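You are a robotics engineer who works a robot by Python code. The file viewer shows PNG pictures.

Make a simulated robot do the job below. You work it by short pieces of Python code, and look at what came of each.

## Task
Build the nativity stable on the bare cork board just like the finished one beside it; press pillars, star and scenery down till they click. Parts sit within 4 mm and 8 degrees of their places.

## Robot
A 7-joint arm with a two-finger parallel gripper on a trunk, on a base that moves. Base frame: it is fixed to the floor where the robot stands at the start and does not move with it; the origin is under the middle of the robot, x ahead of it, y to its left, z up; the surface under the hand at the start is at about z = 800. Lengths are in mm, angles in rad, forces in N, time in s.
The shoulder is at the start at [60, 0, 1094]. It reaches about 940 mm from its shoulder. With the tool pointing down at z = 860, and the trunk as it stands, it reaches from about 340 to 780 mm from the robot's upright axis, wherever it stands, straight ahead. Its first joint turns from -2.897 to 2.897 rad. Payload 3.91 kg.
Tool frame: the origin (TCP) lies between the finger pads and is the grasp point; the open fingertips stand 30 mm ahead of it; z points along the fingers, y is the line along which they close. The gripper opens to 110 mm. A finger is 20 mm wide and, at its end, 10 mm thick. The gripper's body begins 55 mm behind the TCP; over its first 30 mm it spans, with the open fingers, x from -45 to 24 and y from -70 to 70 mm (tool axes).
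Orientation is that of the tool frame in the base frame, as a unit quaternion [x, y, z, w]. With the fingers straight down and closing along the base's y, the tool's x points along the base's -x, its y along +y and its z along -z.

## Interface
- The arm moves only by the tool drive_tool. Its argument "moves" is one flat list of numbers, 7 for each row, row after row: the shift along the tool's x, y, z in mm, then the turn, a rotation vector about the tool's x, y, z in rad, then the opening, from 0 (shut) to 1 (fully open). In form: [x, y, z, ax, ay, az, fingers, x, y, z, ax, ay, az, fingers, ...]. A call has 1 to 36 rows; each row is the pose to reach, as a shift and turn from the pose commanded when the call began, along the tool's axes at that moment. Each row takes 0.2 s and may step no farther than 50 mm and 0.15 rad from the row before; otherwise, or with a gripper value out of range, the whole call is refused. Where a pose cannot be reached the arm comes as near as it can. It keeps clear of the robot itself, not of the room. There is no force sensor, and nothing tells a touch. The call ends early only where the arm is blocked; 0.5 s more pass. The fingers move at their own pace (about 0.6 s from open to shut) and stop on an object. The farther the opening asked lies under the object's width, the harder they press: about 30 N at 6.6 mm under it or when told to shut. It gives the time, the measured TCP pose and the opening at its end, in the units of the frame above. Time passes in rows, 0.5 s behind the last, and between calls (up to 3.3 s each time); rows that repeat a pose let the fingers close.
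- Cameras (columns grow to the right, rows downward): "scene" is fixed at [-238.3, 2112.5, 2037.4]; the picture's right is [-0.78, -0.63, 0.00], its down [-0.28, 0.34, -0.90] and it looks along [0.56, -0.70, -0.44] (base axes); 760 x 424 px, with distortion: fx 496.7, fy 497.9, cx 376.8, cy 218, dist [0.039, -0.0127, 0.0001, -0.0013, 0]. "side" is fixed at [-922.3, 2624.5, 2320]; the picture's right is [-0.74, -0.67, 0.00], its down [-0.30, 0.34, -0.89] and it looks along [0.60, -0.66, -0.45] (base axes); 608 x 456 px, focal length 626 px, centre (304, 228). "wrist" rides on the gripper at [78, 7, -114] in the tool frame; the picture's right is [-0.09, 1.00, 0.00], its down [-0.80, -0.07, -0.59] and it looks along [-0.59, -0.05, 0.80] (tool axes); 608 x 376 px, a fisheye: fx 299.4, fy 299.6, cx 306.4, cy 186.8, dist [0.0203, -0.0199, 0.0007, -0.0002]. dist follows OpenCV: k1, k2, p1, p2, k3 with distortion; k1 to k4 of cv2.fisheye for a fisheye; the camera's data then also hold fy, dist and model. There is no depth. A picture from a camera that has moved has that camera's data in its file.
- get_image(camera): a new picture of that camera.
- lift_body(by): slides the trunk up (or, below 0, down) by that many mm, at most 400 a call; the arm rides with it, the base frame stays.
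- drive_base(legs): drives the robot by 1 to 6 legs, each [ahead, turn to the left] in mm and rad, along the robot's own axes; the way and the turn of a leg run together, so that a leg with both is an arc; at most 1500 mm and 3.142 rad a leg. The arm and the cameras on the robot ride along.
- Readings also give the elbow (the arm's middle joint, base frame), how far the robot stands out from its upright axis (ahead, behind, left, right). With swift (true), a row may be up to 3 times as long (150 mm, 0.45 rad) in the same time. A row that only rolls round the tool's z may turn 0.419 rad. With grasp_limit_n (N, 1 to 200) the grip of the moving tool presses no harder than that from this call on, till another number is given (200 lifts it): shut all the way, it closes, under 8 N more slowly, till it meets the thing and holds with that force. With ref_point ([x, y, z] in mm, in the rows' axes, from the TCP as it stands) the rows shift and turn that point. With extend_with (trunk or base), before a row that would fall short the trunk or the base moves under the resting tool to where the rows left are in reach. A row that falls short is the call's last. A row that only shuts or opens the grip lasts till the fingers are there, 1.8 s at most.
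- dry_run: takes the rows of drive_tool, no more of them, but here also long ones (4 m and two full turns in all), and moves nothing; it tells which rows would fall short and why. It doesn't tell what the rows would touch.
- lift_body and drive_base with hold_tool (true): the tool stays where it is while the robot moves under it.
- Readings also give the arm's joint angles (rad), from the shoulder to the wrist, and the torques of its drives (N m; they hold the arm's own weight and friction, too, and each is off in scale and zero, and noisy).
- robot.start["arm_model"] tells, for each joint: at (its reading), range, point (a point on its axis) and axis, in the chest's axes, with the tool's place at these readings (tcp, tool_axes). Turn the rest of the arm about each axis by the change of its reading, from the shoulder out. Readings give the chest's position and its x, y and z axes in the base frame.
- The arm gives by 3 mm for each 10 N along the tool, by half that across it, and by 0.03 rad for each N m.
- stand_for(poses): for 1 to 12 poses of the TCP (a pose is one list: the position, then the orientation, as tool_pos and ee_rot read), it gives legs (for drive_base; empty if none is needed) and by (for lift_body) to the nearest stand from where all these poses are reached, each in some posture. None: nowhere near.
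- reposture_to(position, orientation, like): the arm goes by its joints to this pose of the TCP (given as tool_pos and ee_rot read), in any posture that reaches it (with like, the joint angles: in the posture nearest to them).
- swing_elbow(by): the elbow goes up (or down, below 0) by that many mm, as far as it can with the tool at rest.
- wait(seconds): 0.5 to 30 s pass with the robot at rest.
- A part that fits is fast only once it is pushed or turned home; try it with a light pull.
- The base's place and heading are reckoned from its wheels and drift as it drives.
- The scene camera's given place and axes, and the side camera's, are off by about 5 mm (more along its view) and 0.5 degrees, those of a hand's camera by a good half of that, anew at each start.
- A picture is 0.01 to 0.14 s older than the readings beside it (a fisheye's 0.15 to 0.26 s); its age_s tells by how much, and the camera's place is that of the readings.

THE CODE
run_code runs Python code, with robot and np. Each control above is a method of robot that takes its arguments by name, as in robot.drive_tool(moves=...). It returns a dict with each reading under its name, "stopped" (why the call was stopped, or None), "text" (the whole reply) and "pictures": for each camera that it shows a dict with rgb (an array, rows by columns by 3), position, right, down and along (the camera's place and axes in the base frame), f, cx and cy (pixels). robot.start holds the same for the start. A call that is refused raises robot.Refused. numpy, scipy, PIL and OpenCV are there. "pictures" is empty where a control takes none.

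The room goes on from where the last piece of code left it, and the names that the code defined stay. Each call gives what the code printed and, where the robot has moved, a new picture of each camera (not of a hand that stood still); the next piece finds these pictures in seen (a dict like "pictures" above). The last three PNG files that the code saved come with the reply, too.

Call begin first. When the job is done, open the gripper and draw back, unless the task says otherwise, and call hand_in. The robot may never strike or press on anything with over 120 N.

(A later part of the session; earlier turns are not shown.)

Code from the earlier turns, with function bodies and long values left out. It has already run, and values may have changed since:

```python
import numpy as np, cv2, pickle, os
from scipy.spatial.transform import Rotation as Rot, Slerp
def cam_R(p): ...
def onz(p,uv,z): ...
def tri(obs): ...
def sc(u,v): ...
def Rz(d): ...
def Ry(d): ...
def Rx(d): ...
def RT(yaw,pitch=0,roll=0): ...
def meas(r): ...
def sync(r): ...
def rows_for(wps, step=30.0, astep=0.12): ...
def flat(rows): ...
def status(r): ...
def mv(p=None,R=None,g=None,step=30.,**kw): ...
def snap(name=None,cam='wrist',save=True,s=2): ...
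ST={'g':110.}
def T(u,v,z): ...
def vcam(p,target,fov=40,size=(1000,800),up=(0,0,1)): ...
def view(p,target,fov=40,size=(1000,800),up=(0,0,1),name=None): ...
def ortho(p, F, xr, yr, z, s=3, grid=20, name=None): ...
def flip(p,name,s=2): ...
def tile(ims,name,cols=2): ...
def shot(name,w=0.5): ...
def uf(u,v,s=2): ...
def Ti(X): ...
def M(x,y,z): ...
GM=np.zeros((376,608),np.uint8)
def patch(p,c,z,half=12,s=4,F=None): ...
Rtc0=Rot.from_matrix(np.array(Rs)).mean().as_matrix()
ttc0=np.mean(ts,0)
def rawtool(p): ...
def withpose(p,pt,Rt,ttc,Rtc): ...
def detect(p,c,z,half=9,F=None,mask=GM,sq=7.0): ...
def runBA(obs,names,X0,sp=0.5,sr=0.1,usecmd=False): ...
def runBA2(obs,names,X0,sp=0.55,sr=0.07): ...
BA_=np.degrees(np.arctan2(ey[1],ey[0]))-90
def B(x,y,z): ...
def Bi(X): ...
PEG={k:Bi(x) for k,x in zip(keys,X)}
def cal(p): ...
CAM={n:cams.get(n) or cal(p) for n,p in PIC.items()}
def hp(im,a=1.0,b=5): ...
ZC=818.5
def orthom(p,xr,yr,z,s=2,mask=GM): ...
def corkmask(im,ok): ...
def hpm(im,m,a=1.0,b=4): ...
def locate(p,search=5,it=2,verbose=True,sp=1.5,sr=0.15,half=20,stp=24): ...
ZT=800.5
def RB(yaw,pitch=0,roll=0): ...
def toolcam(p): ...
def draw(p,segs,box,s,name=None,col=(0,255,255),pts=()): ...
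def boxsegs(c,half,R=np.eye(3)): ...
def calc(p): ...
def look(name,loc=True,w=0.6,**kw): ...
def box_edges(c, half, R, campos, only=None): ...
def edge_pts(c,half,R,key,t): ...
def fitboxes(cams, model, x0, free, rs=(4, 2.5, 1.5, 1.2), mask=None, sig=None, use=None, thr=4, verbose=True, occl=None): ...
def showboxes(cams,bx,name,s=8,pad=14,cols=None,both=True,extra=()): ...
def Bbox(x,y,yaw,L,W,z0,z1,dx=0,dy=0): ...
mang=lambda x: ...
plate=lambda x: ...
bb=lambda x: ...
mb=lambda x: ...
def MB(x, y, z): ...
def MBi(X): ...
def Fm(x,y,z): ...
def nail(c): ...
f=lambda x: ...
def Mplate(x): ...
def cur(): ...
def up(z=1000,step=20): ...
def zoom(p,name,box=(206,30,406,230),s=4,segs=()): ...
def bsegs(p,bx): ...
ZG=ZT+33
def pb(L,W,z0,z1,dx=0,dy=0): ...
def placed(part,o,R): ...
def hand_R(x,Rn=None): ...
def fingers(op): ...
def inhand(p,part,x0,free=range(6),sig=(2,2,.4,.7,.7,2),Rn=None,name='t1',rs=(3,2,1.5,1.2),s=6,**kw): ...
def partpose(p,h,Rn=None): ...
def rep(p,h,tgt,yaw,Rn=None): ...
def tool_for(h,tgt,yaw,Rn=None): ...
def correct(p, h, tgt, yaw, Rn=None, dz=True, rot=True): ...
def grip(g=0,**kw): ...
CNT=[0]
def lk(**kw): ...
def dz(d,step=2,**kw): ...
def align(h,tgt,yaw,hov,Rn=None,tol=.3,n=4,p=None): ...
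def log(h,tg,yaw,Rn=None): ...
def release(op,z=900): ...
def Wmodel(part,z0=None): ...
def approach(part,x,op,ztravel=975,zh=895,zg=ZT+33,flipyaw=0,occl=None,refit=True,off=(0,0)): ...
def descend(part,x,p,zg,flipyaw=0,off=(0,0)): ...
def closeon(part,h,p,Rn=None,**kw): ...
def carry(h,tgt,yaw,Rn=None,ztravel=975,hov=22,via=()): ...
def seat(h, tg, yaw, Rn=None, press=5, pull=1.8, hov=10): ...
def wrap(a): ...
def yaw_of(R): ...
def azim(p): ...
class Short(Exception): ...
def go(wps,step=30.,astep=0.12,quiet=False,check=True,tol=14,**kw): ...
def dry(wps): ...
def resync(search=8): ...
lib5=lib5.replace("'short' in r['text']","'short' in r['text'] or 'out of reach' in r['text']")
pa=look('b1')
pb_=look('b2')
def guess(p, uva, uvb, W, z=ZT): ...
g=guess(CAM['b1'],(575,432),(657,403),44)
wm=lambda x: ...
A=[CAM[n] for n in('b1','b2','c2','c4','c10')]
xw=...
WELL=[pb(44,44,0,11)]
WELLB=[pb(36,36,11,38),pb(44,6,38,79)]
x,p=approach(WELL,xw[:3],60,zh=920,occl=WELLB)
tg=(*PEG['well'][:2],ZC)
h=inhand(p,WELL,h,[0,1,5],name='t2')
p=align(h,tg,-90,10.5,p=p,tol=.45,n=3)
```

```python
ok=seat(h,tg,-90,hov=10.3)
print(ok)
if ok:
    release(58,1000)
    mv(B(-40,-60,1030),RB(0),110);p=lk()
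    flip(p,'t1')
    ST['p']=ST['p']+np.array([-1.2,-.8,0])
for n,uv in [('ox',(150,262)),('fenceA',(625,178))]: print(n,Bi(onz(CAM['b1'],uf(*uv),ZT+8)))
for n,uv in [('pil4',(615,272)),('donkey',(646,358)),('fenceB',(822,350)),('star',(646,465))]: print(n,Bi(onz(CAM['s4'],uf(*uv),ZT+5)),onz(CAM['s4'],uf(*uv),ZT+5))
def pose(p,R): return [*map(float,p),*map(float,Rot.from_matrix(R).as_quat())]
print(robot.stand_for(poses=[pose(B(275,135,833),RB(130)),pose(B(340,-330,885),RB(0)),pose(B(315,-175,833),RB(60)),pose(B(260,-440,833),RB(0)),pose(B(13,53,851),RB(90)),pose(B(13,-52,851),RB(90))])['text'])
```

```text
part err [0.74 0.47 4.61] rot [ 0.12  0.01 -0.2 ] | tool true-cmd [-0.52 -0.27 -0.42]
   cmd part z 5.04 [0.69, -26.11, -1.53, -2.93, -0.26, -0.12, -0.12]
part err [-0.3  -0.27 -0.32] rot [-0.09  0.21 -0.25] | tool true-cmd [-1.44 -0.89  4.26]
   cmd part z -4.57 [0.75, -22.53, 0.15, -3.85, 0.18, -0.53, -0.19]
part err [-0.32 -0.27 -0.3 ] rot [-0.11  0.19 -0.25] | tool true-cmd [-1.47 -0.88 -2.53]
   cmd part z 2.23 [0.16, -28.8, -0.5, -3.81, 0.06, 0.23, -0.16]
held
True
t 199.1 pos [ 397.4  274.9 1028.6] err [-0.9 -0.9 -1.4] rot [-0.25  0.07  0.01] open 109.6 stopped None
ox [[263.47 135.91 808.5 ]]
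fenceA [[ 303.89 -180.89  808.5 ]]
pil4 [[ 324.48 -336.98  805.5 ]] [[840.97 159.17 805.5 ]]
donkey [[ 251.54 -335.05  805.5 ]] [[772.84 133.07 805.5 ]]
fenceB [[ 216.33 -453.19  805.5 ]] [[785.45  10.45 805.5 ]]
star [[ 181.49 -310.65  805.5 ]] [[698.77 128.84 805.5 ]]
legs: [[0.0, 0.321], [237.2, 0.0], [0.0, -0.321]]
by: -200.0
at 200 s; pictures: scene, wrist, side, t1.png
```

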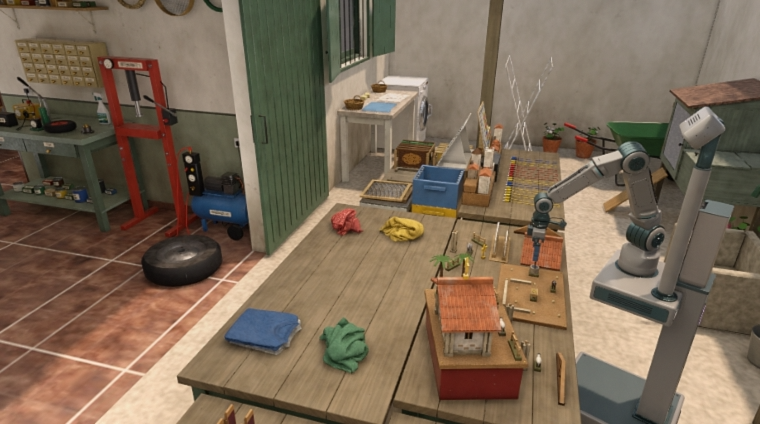

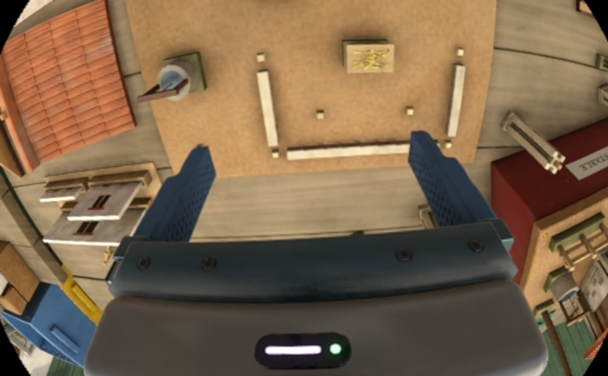

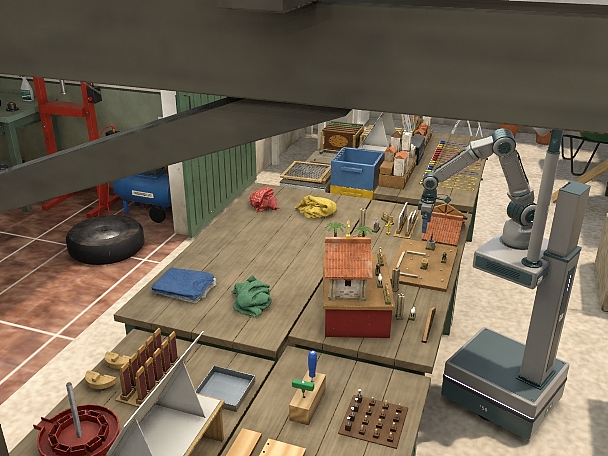

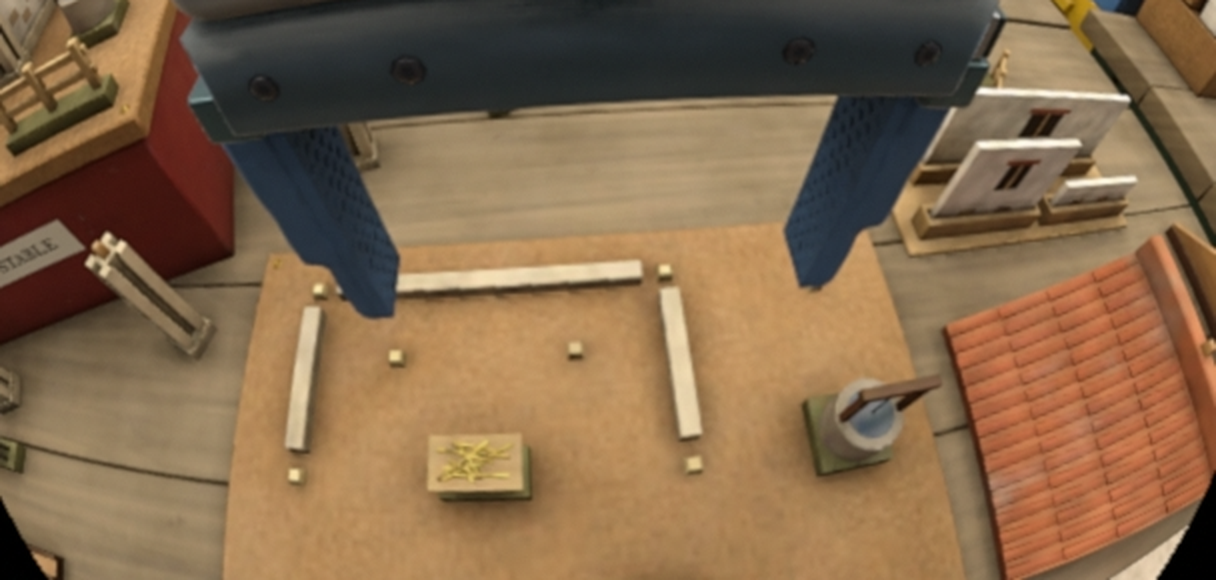

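```python
sd=robot.get_image(camera='side')['pictures']['side']
sg=[(T(310,-480,z),T(310,900,z)) for z in(800,0)]+[(T(350,-262,z),T(350,262,z),(255,0,0)) for z in (0,250)]
draw(sd,sg,(390,170,608,456),4,'t1')
for c in [(T(170,480,760),RT(-30,-50)),(T(150,450,720),RT(-20,-55))]:
    print(dry([(T(300,430,1030),RT(10,-20),None),(T(150,450,1000),c[1],None),(c[0],c[1],None)]))
```

```text
every row is in reach
every row is in reach
at 200 s; pictures: scene, wrist, side, t1.png
```

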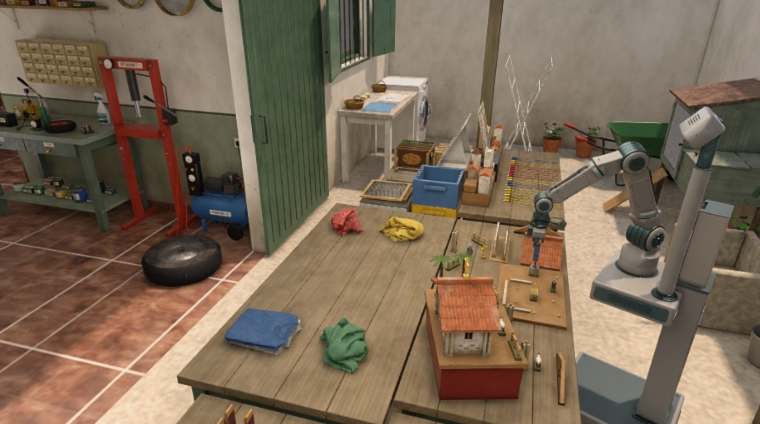

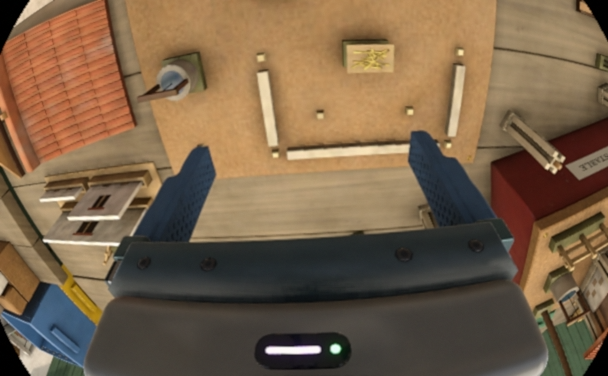

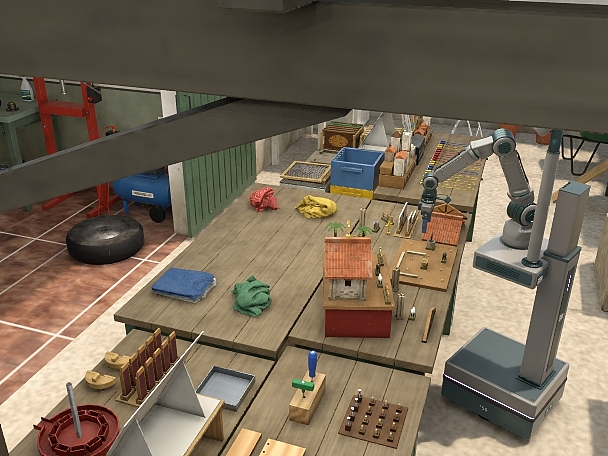

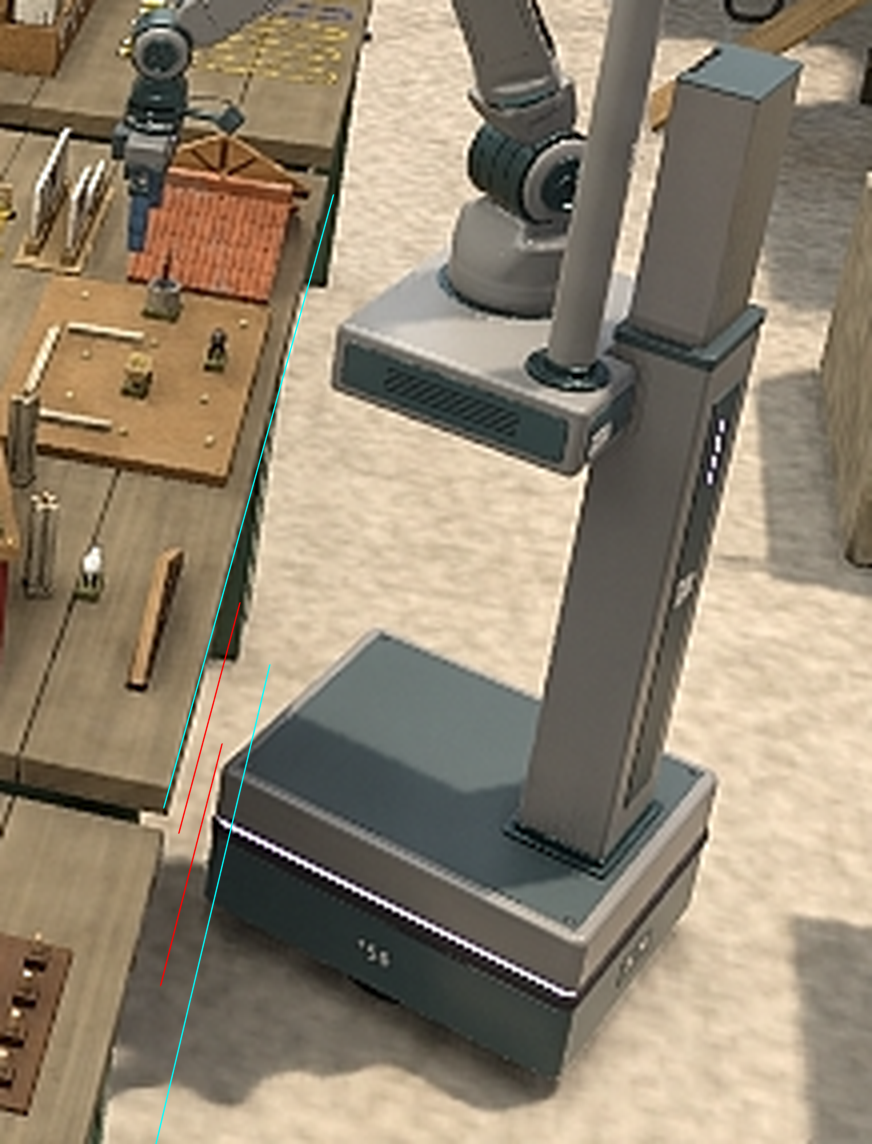

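```python
print(Ti(onz(sd,(446.2,333.7),0)),onz(sd,(390+338/4,170+325/4),935),onz(sd,(390+445/4,170+252/4),935))
G={'R':np.eye(3),'t':np.zeros(3)}
def meas(r): return G['R']@np.array(r['tool_pos'],float)+G['t'],G['R']@Rot.from_quat(r['ee_rot']).as_matrix()
def rawtool(p):
    Rc=Rot.from_matrix(cam_R(p)).as_matrix();Rt=Rc@Rtc0.T
    return G['R']@(p['position']-Rt@ttc0)+G['t'],G['R']@Rt
def reg_base(search=14):
    # after a drive: find the drift from the cork
    sync(ST['last']);CNT[0]+=1
    p0=calc(shot('k%d'%CNT[0],.6));p=locate(p0,search=search,it=3,sp=10,sr=1.0,half=24)
    assert p['nloc']>30
    dy=np.degrees(Rot.from_matrix(p['Rt']@p0['Rt'].T).as_rotvec()[2]);D=Rz(dy)
    t=p['pt']-D@p0['pt'];t[2]=0
    G['R'],G['t']=D@G['R'],D@G['t']+t
    ST['p'],ST['R']=p['pt'].copy(),p['Rt'].copy()
    x,y,hd=ST['last']['robot x, y, heading'];ST['sh']=[x+60*np.cos(hd),y+60*np.sin(hd)]
    print('drift',dy,p['pt']-p0['pt'],'tool',Bi(ST['p']));return p
r=robot.drive_base(legs=[[0,0.392],[100,0]]);print(r['text']);ST['last']=r
p=reg_base()
```

```text
[[ 374.93 -477.3     0.  ]] [[169.5  241.06 935.  ]] [[161.88  -9.83 935.  ]]
t: 202.2
tool_pos: [354.5, 446.0, 1028.3]
ee_rot: [-0.383, 0.924, -0.003, 0.001]
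opening: 109.6
joint angles: [-1.121, 0.353, -0.518, 2.004, 0.227, 0.843, 0.086]
joint torques: [0.82, -21.58, 0.18, -5.52, -0.39, 0.07, -0.16]
elbow: [175.8, 224.4, 1437.9]
trunk travel left (down, up): [-539.0, 71.0]
robot x, y, heading: [94.6, 36.1, 0.403]
stands out: [456.0, 258.0, 344.0, 258.0]
chest position: [92.5, 38.8, 1094.5]
chest axes: [[0.9226, 0.3857, -0.0004], [-0.3857, 0.9226, -0.0002], [0.0003, 0.0004, 1.0]]
locate n 142 inl 140 med px 0.08 corr [ 1.6  -1.7   0.36  0.14 -0.09 -0.27]
drift -0.27460213245924125 [ 1.6  -1.7   0.36] tool [ -14.63  112.41 1029.38]
at 203 s; pictures: scene, wrist, side
```

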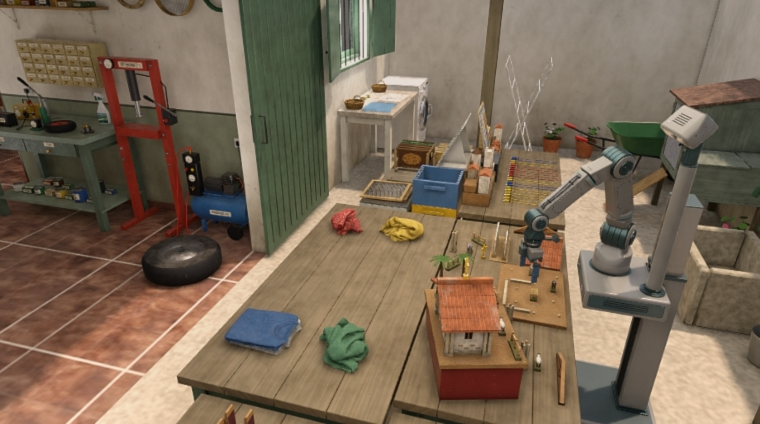

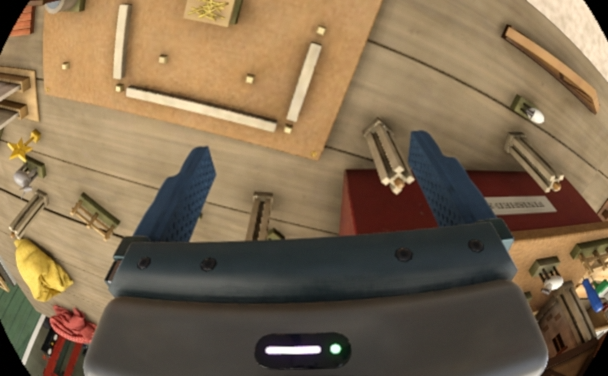

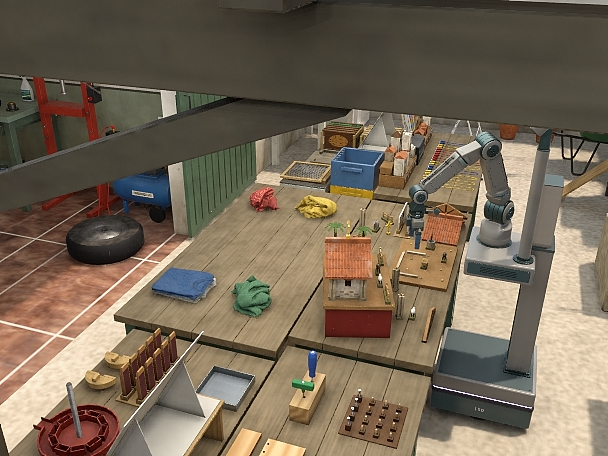

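```python
mv(B(20,-60,1030),RB(0));p=look('d0')
mv(B(290,-335,1000),RB(0));pa=look('d1',loc=False)
mv(B(290,-320,1000),RB(-80));pb_=look('d2')
mv(B(290,-350,1000),RB(80));pc=look('d3')
flip(pa,'t1');flip(pb_,'t2');flip(pc,'t3')
```

```text
t 204.4 pos [ 454.3   299.22 1030.4 ] err [0.56 0.49 0.4 ] rot [-0.04  0.22 -0.15] open 109.6 stopped None
locate n 244 inl 242 med px 0.09 corr [ 0.59 -0.1   0.09 -0.02 -0.05  0.01]
t 208.0 pos [806.08 148.54 997.9 ] err [-2.27  0.71 -2.1 ] rot [-0.25  0.07 -0.26] open 109.6 stopped None
t 211.4 pos [802.15 163.76 998.4 ] err [-0.47  2.07 -1.6 ] rot [-0.   -0.   -0.13] open 109.6 stopped None
locate: too few 2
t 217.6 pos [812.01 133.51 997.6 ] err [-2.08 -0.45 -2.4 ] rot [-0.2   0.31  0.17] open 109.6 stopped None
locate: too few 0
at 218 s; pictures: scene, wrist, side, t1.png, t2.png, t3.png
```

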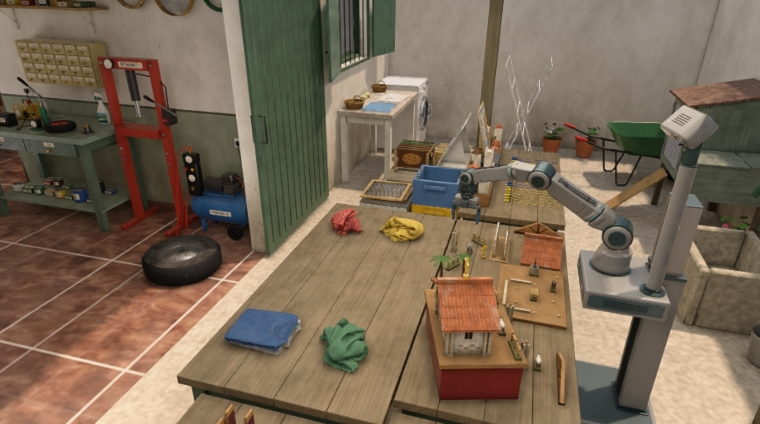

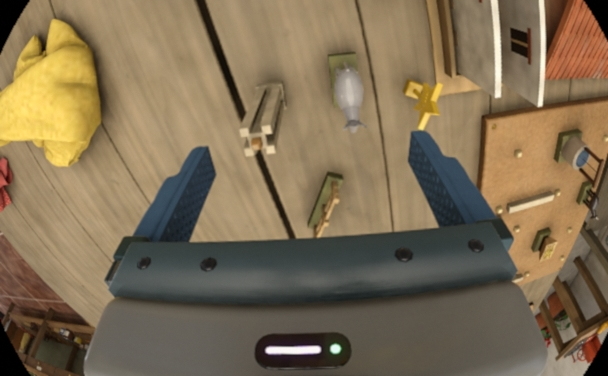

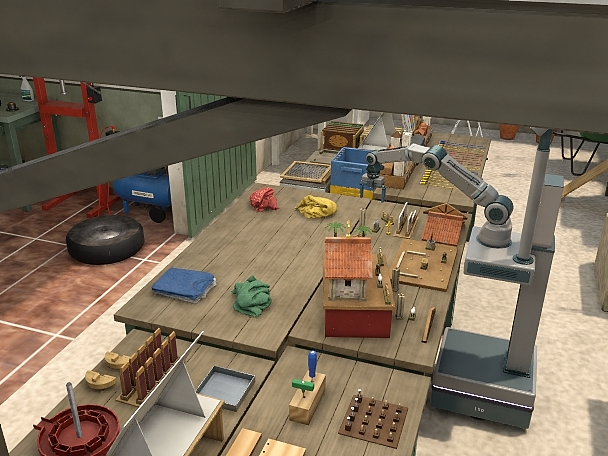

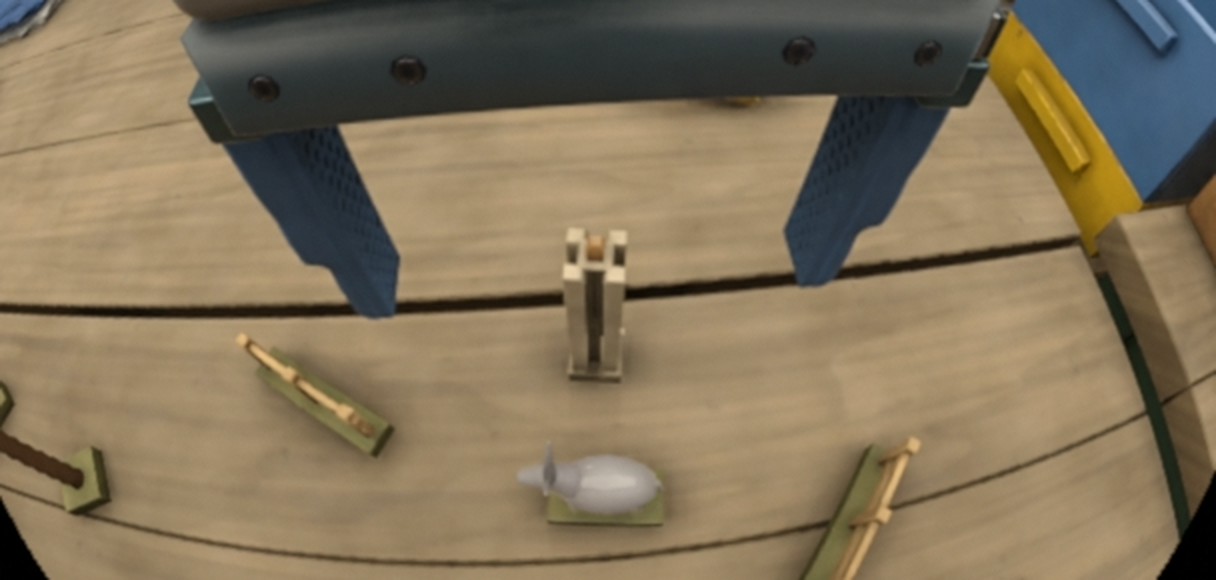

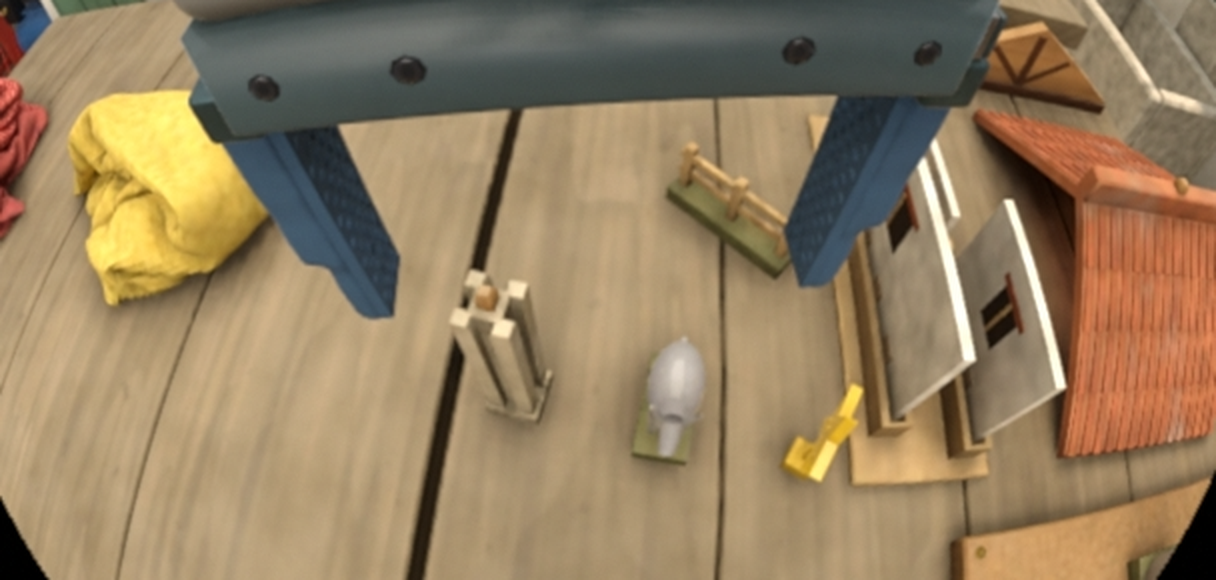

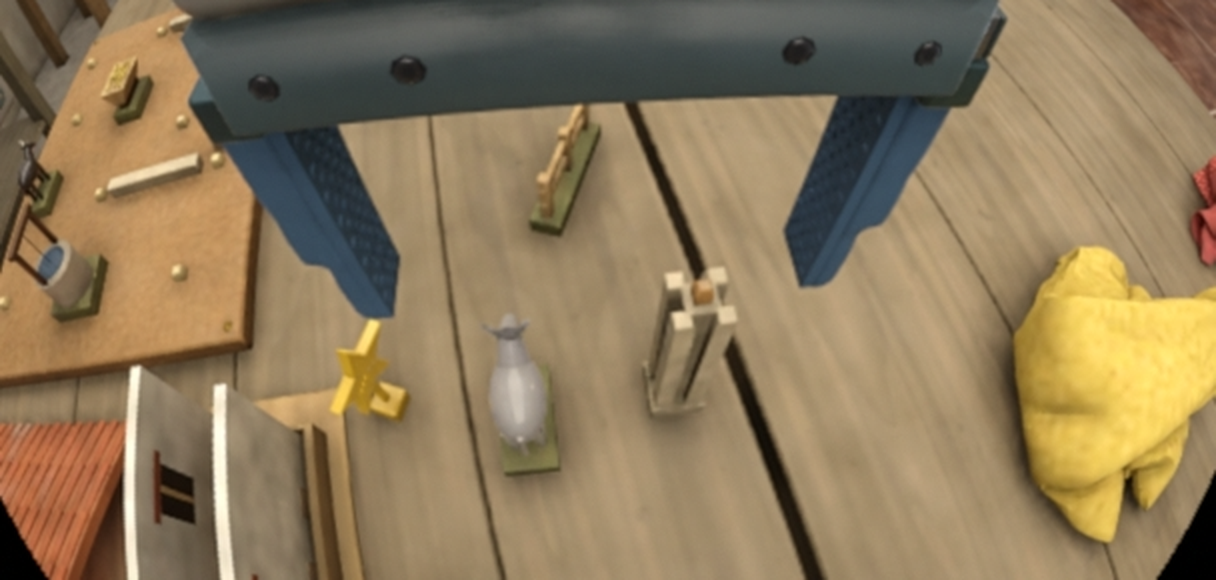

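```python
def pillar(PW=28,PH=11,S=24,a=7.5,H=110):
    c=(S-a)/2
    return [pb(PW,PW,0,PH)]+[pb(a,a,PH,H,sx*c,sy*c) for sx in(-1,1) for sy in(-1,1)]
pm_=lambda x:placed(pillar(*x[3:]),B(x[0],x[1],ZT),Rz(BA_+x[2]))
core=lambda x:placed([pb(x[5]-2*x[6]+4,x[5]-2*x[6]+4,0,x[7]-1),pb(7,7,0,x[7]+9)],B(x[0],x[1],ZT),Rz(BA_+x[2]))
D=[CAM[n] for n in('d1','d2','d3')]
X_,e=tri([(D[0],uf(596,254)),(D[1],uf(490,304)),(D[2],uf(701,298))]);print(Bi(X_),e)
g=guess(D[0],(569,380),(622,381),28);print(g)
xp4=fitboxes(D,pm_,[g[0],g[1],g[2]+90,28,11,24,7.5,Bi(X_)[2]-ZT],range(8),mask=GM,occl=core,rs=(3,2,1.5,1.2),sig=[3,3,3,1,.5,1,1,3])
showboxes(D,pm_(xp4),'t1',6)
A=[CAM[n] for n in('a1','a2','c1','c2','c3')]
g=guess(A[1],(615,208),(661,219),28);print(g)
xp1=fitboxes(A,pm_,[g[0],g[1],g[2]+90,*xp4[3:]],range(8),mask=GM,occl=core,rs=(4,2,1.5,1.2),sig=[3,3,3,1,.5,1,1,3])
showboxes([A[0],A[2]],pm_(xp1),'t2',6)
```

```text
[ 332.52 -337.1   912.53] [0.99, 1.49, 0.75]
guess L 28.9
[np.float64(334.9985630409863), np.float64(-337.82032959131965), np.float64(-95.78804042230949)]
fit [ 332.41 -337.3    -8.08   23.66    8.84   23.54    8.34  113.27] n 847 med 0.25 inl 0.74
guess L 27.1
[np.float64(37.97951216902311), np.float64(218.23115605000464), np.float64(-111.04814675845884)]
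fit [ 37.16 219.51 -21.63  27.66   8.44  24.3    8.81 109.76] n 1698 med 0.18 inl 0.86
at 218 s; pictures: t1.png, t2.png
```

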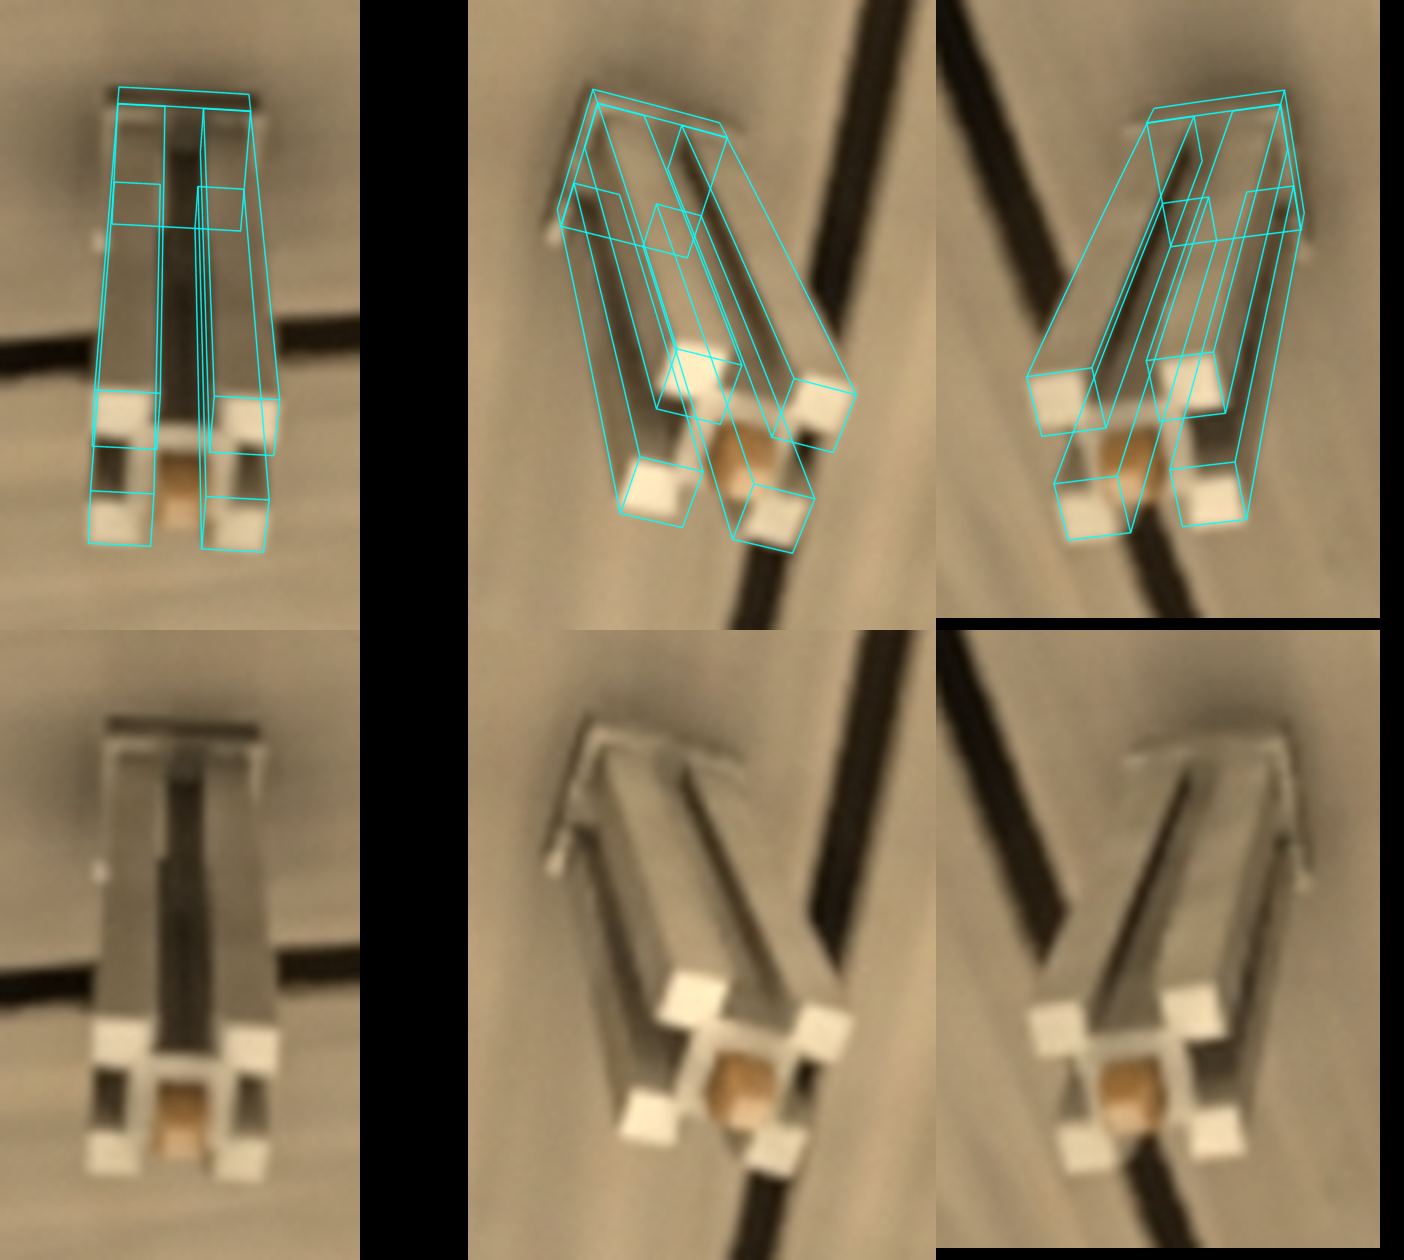

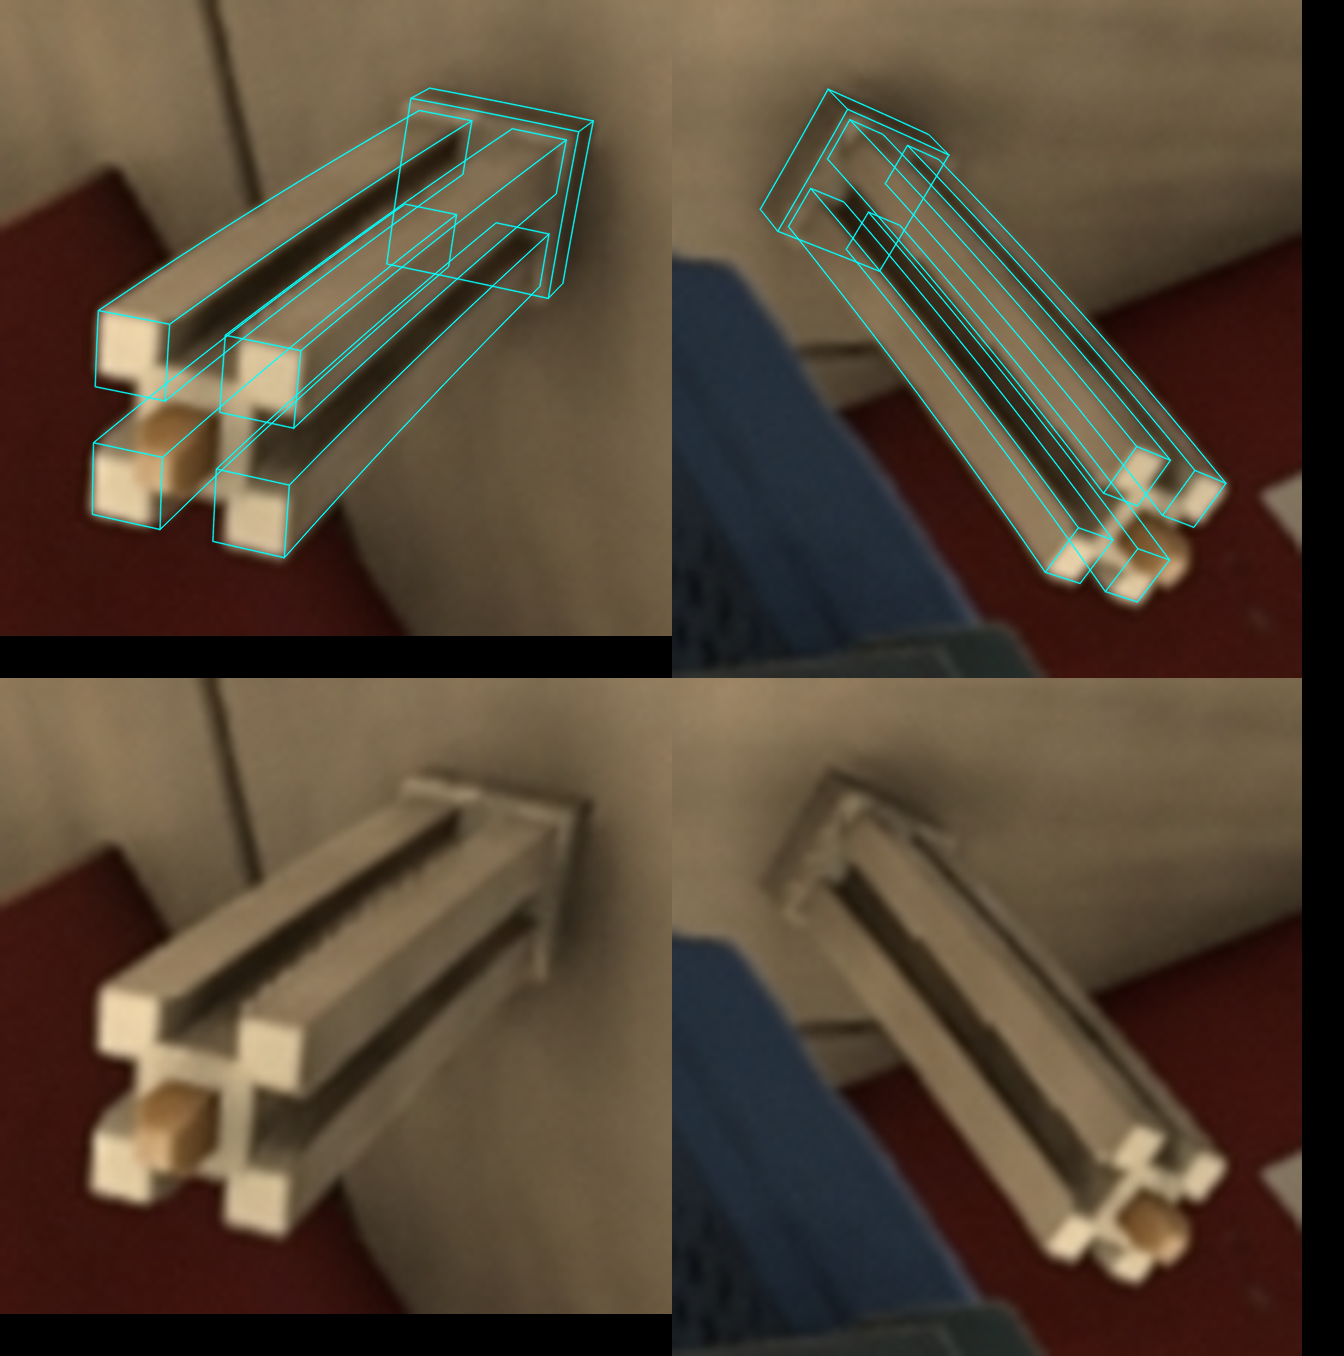

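```python
PIL=pillar(28,10,24,8.5,110);PILC=[pb(13,13,0,109),pb(6,6,0,120)]
PILTOP=[pb(28,28,0,10)]+[pb(7,7,109,110,sx*8.5,sy*8.5) for sx in(-1,1) for sy in(-1,1)]
PILOCC=[pb(23,23,10,108),pb(6,6,0,120)]
ZPG=ZT+76
x,p=approach(PIL,xp4[:3],42,ztravel=1000,zh=965,occl=PILC)
h,p=descend(PIL,x,p,ZPG)
print('measured z',meas(ST['last'])[0][2])
h1=inhand(p,PIL,h,[0,1,2,5],name='t2',sig=(2,2,2,1,1,2))
```

```text
locate: too few 0
fit [ 333.45 -337.35   -8.55] n 265 med 0.24 inl 0.80
nloc 0 offset [2.02 1.07 0.7 ]
locate: too few 0
pred h [ 0.7  -0.75 76.21  0.    0.    0.  ] nloc 0
measured z 874.8999999999999
fit [ 0.82 -1.36 77.36  0.    0.    7.63] n 630 med 0.38 inl 0.63
at 226 s; pictures: scene, wrist, side, t1.png, t2.png
```

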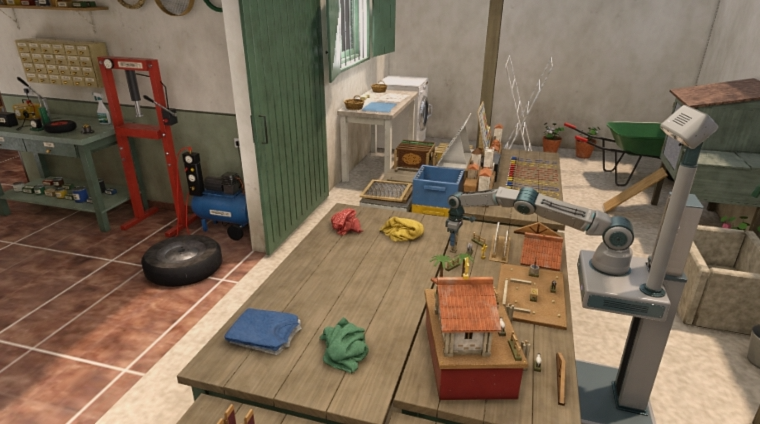

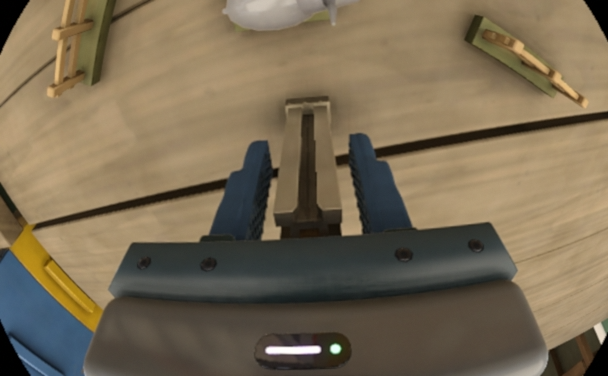

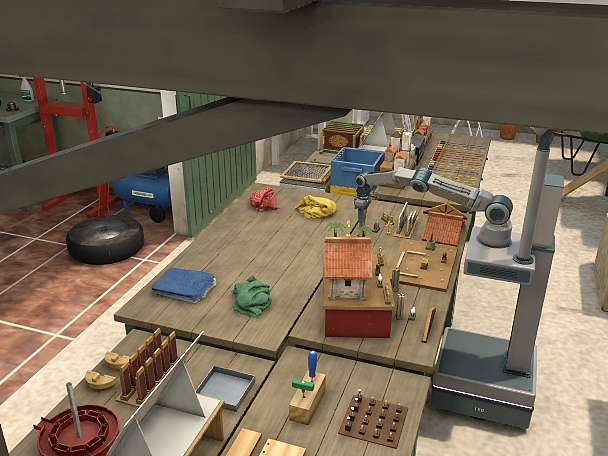

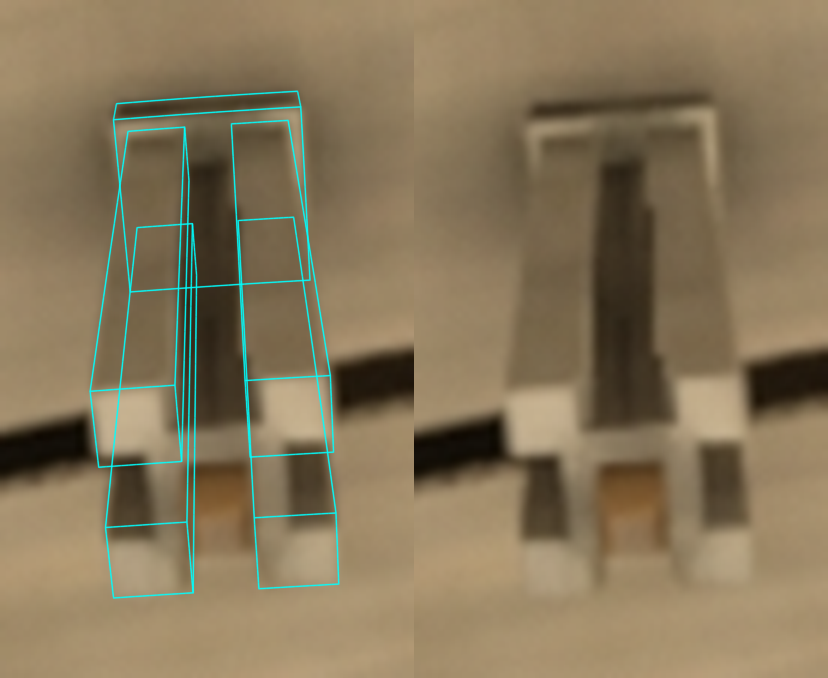

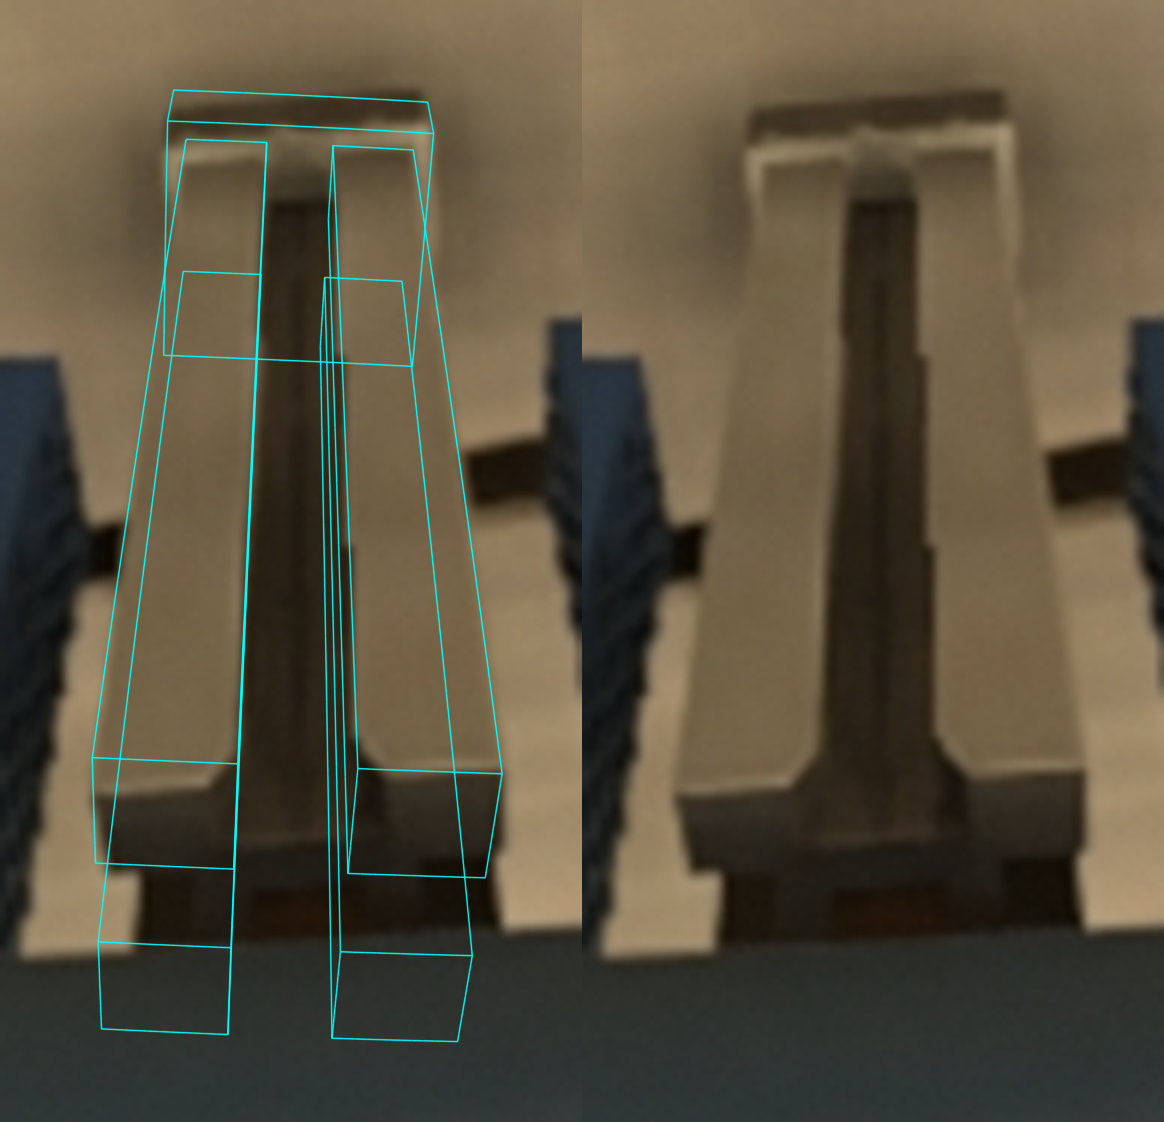

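```python
PILH=[pb(28,28,0,10.5)]+[pb(8.5,8.5,10.5,104,-7.75,sy*7.75) for sy in(-1,1)]+[pb(7,7,109.9,110,-8.5,sy*8.5) for sy in(-1,1)]
def usep(ci,bi,key):
    if bi==0: return key[0]==1 and key[1]==-1
    if bi<3: return key[0]==2 and key[1]==-1
    return key[2]==1 if key[0]<2 else False
def pilhand(p,h,name='t2'):
    return inhand(p,PILH,h,[0,1,2],name=name,sig=(2,2,2,1,1,2),use=usep,rs=(3,2,1.5),s=5)
h=pilhand(p,np.array([.7,-1,76,0,0,0]),None)
r=grip(0,quiet=True);print(r['opening']);h[1]=.15
tg=(*PEG['PFR'][:2],ZC)
p=carry(h,tg,0,ztravel=1030)
h=pilhand(p,h);rep(p,h,tg,0)
```

```text
fit [ 0.94  0.13 75.7   0.    0.    0.  ] n 346 med 0.23 inl 0.82
23.8
fit [ 1.42  0.11 75.34  0.    0.    0.  ] n 345 med 0.21 inl 0.86
part err [-1.48  0.02 22.05] rot [-0.01 -0.03  0.15] | tool true-cmd [-1.04  0.07 -0.31]
at 234 s; pictures: scene, wrist, side, t2.png
```

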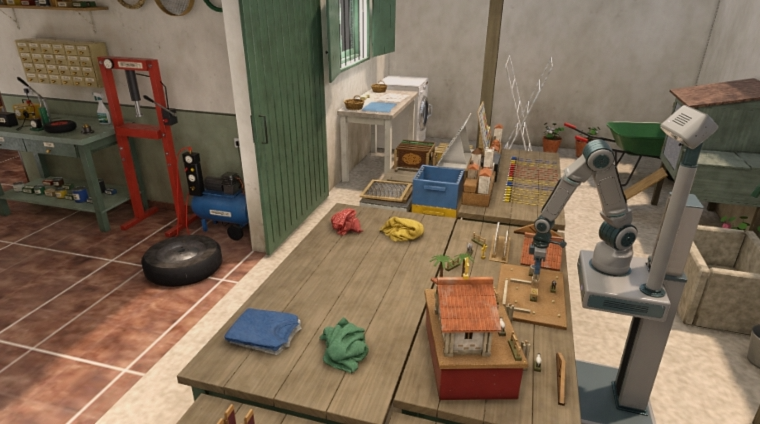

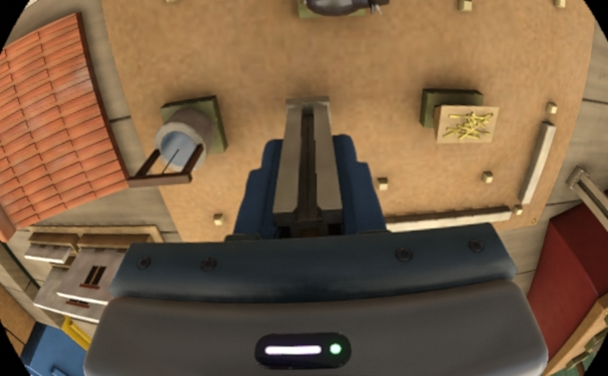

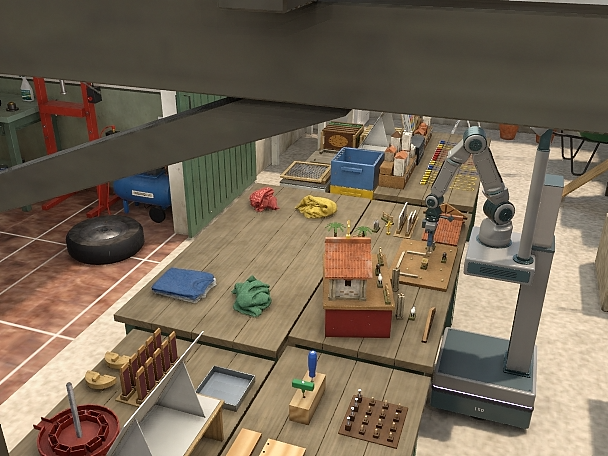

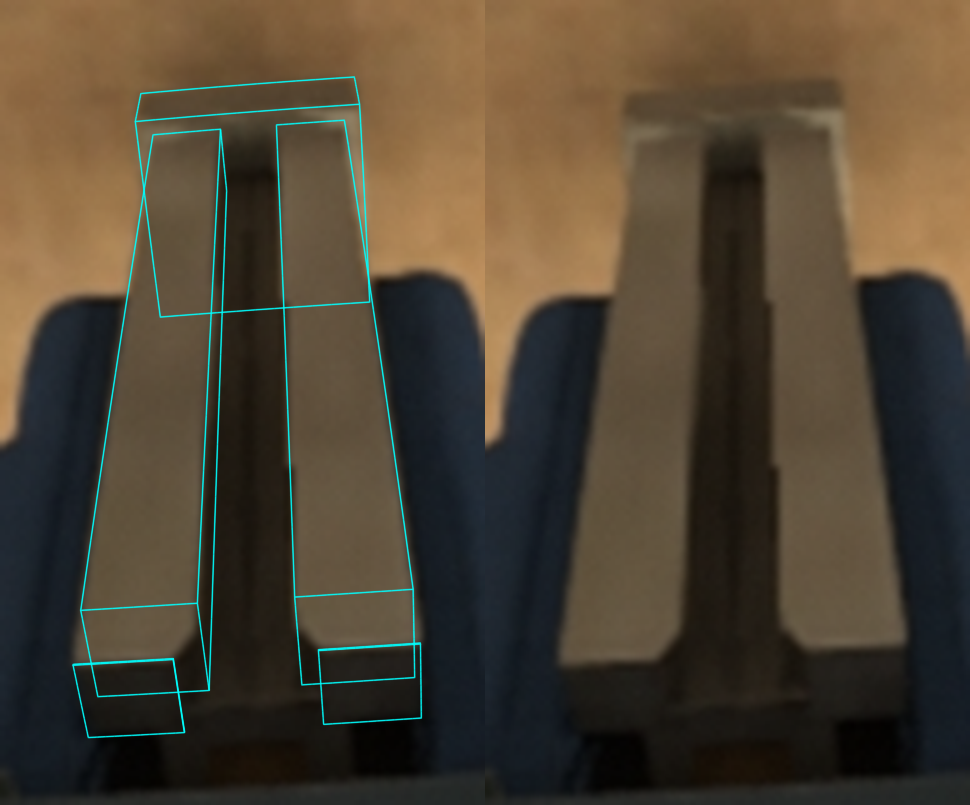

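```python
p=align(h,tg,0,13,p=p,tol=.4,n=3)
ok=seat(h,tg,0,hov=13);print(ok)
if ok:
    h2=pilhand(lk(),h,None)
    release(42,1030)
```

```text
part err [ 1.    0.24 12.98] rot [ 0.01 -0.02  0.15] | tool true-cmd [-0.06  0.29 -0.33]
part err [ 0.04  0.06 12.84] rot [ 0.   -0.01 -0.36] | tool true-cmd [-0.04  0.34 -0.5 ]
part err [ 0.25 -0.24  4.93] rot [-0.   -0.01 -0.35] | tool true-cmd [0.19 0.04 0.1 ]
   cmd part z 4.83 [0.85, -19.29, 0.95, -1.84, -0.38, -0.01, -0.14]
part err [-0.23 -0.04  0.28] rot [ 0.08  0.12 -0.37] | tool true-cmd [-0.13  0.15  5.37]
   cmd part z -5.10 [1.6, -12.63, 0.38, -1.2, -0.5, -0.74, -0.19]
part err [ 0.06 -0.04  2.3 ] rot [-0.01 -0.01 -0.37] | tool true-cmd [-0.02  0.26  0.6 ]
   cmd part z 1.70 [1.25, -18.52, 1.25, -1.49, -0.31, -0.01, -0.19]
LOOSE
False
at 243 s; pictures: scene, wrist, side
```

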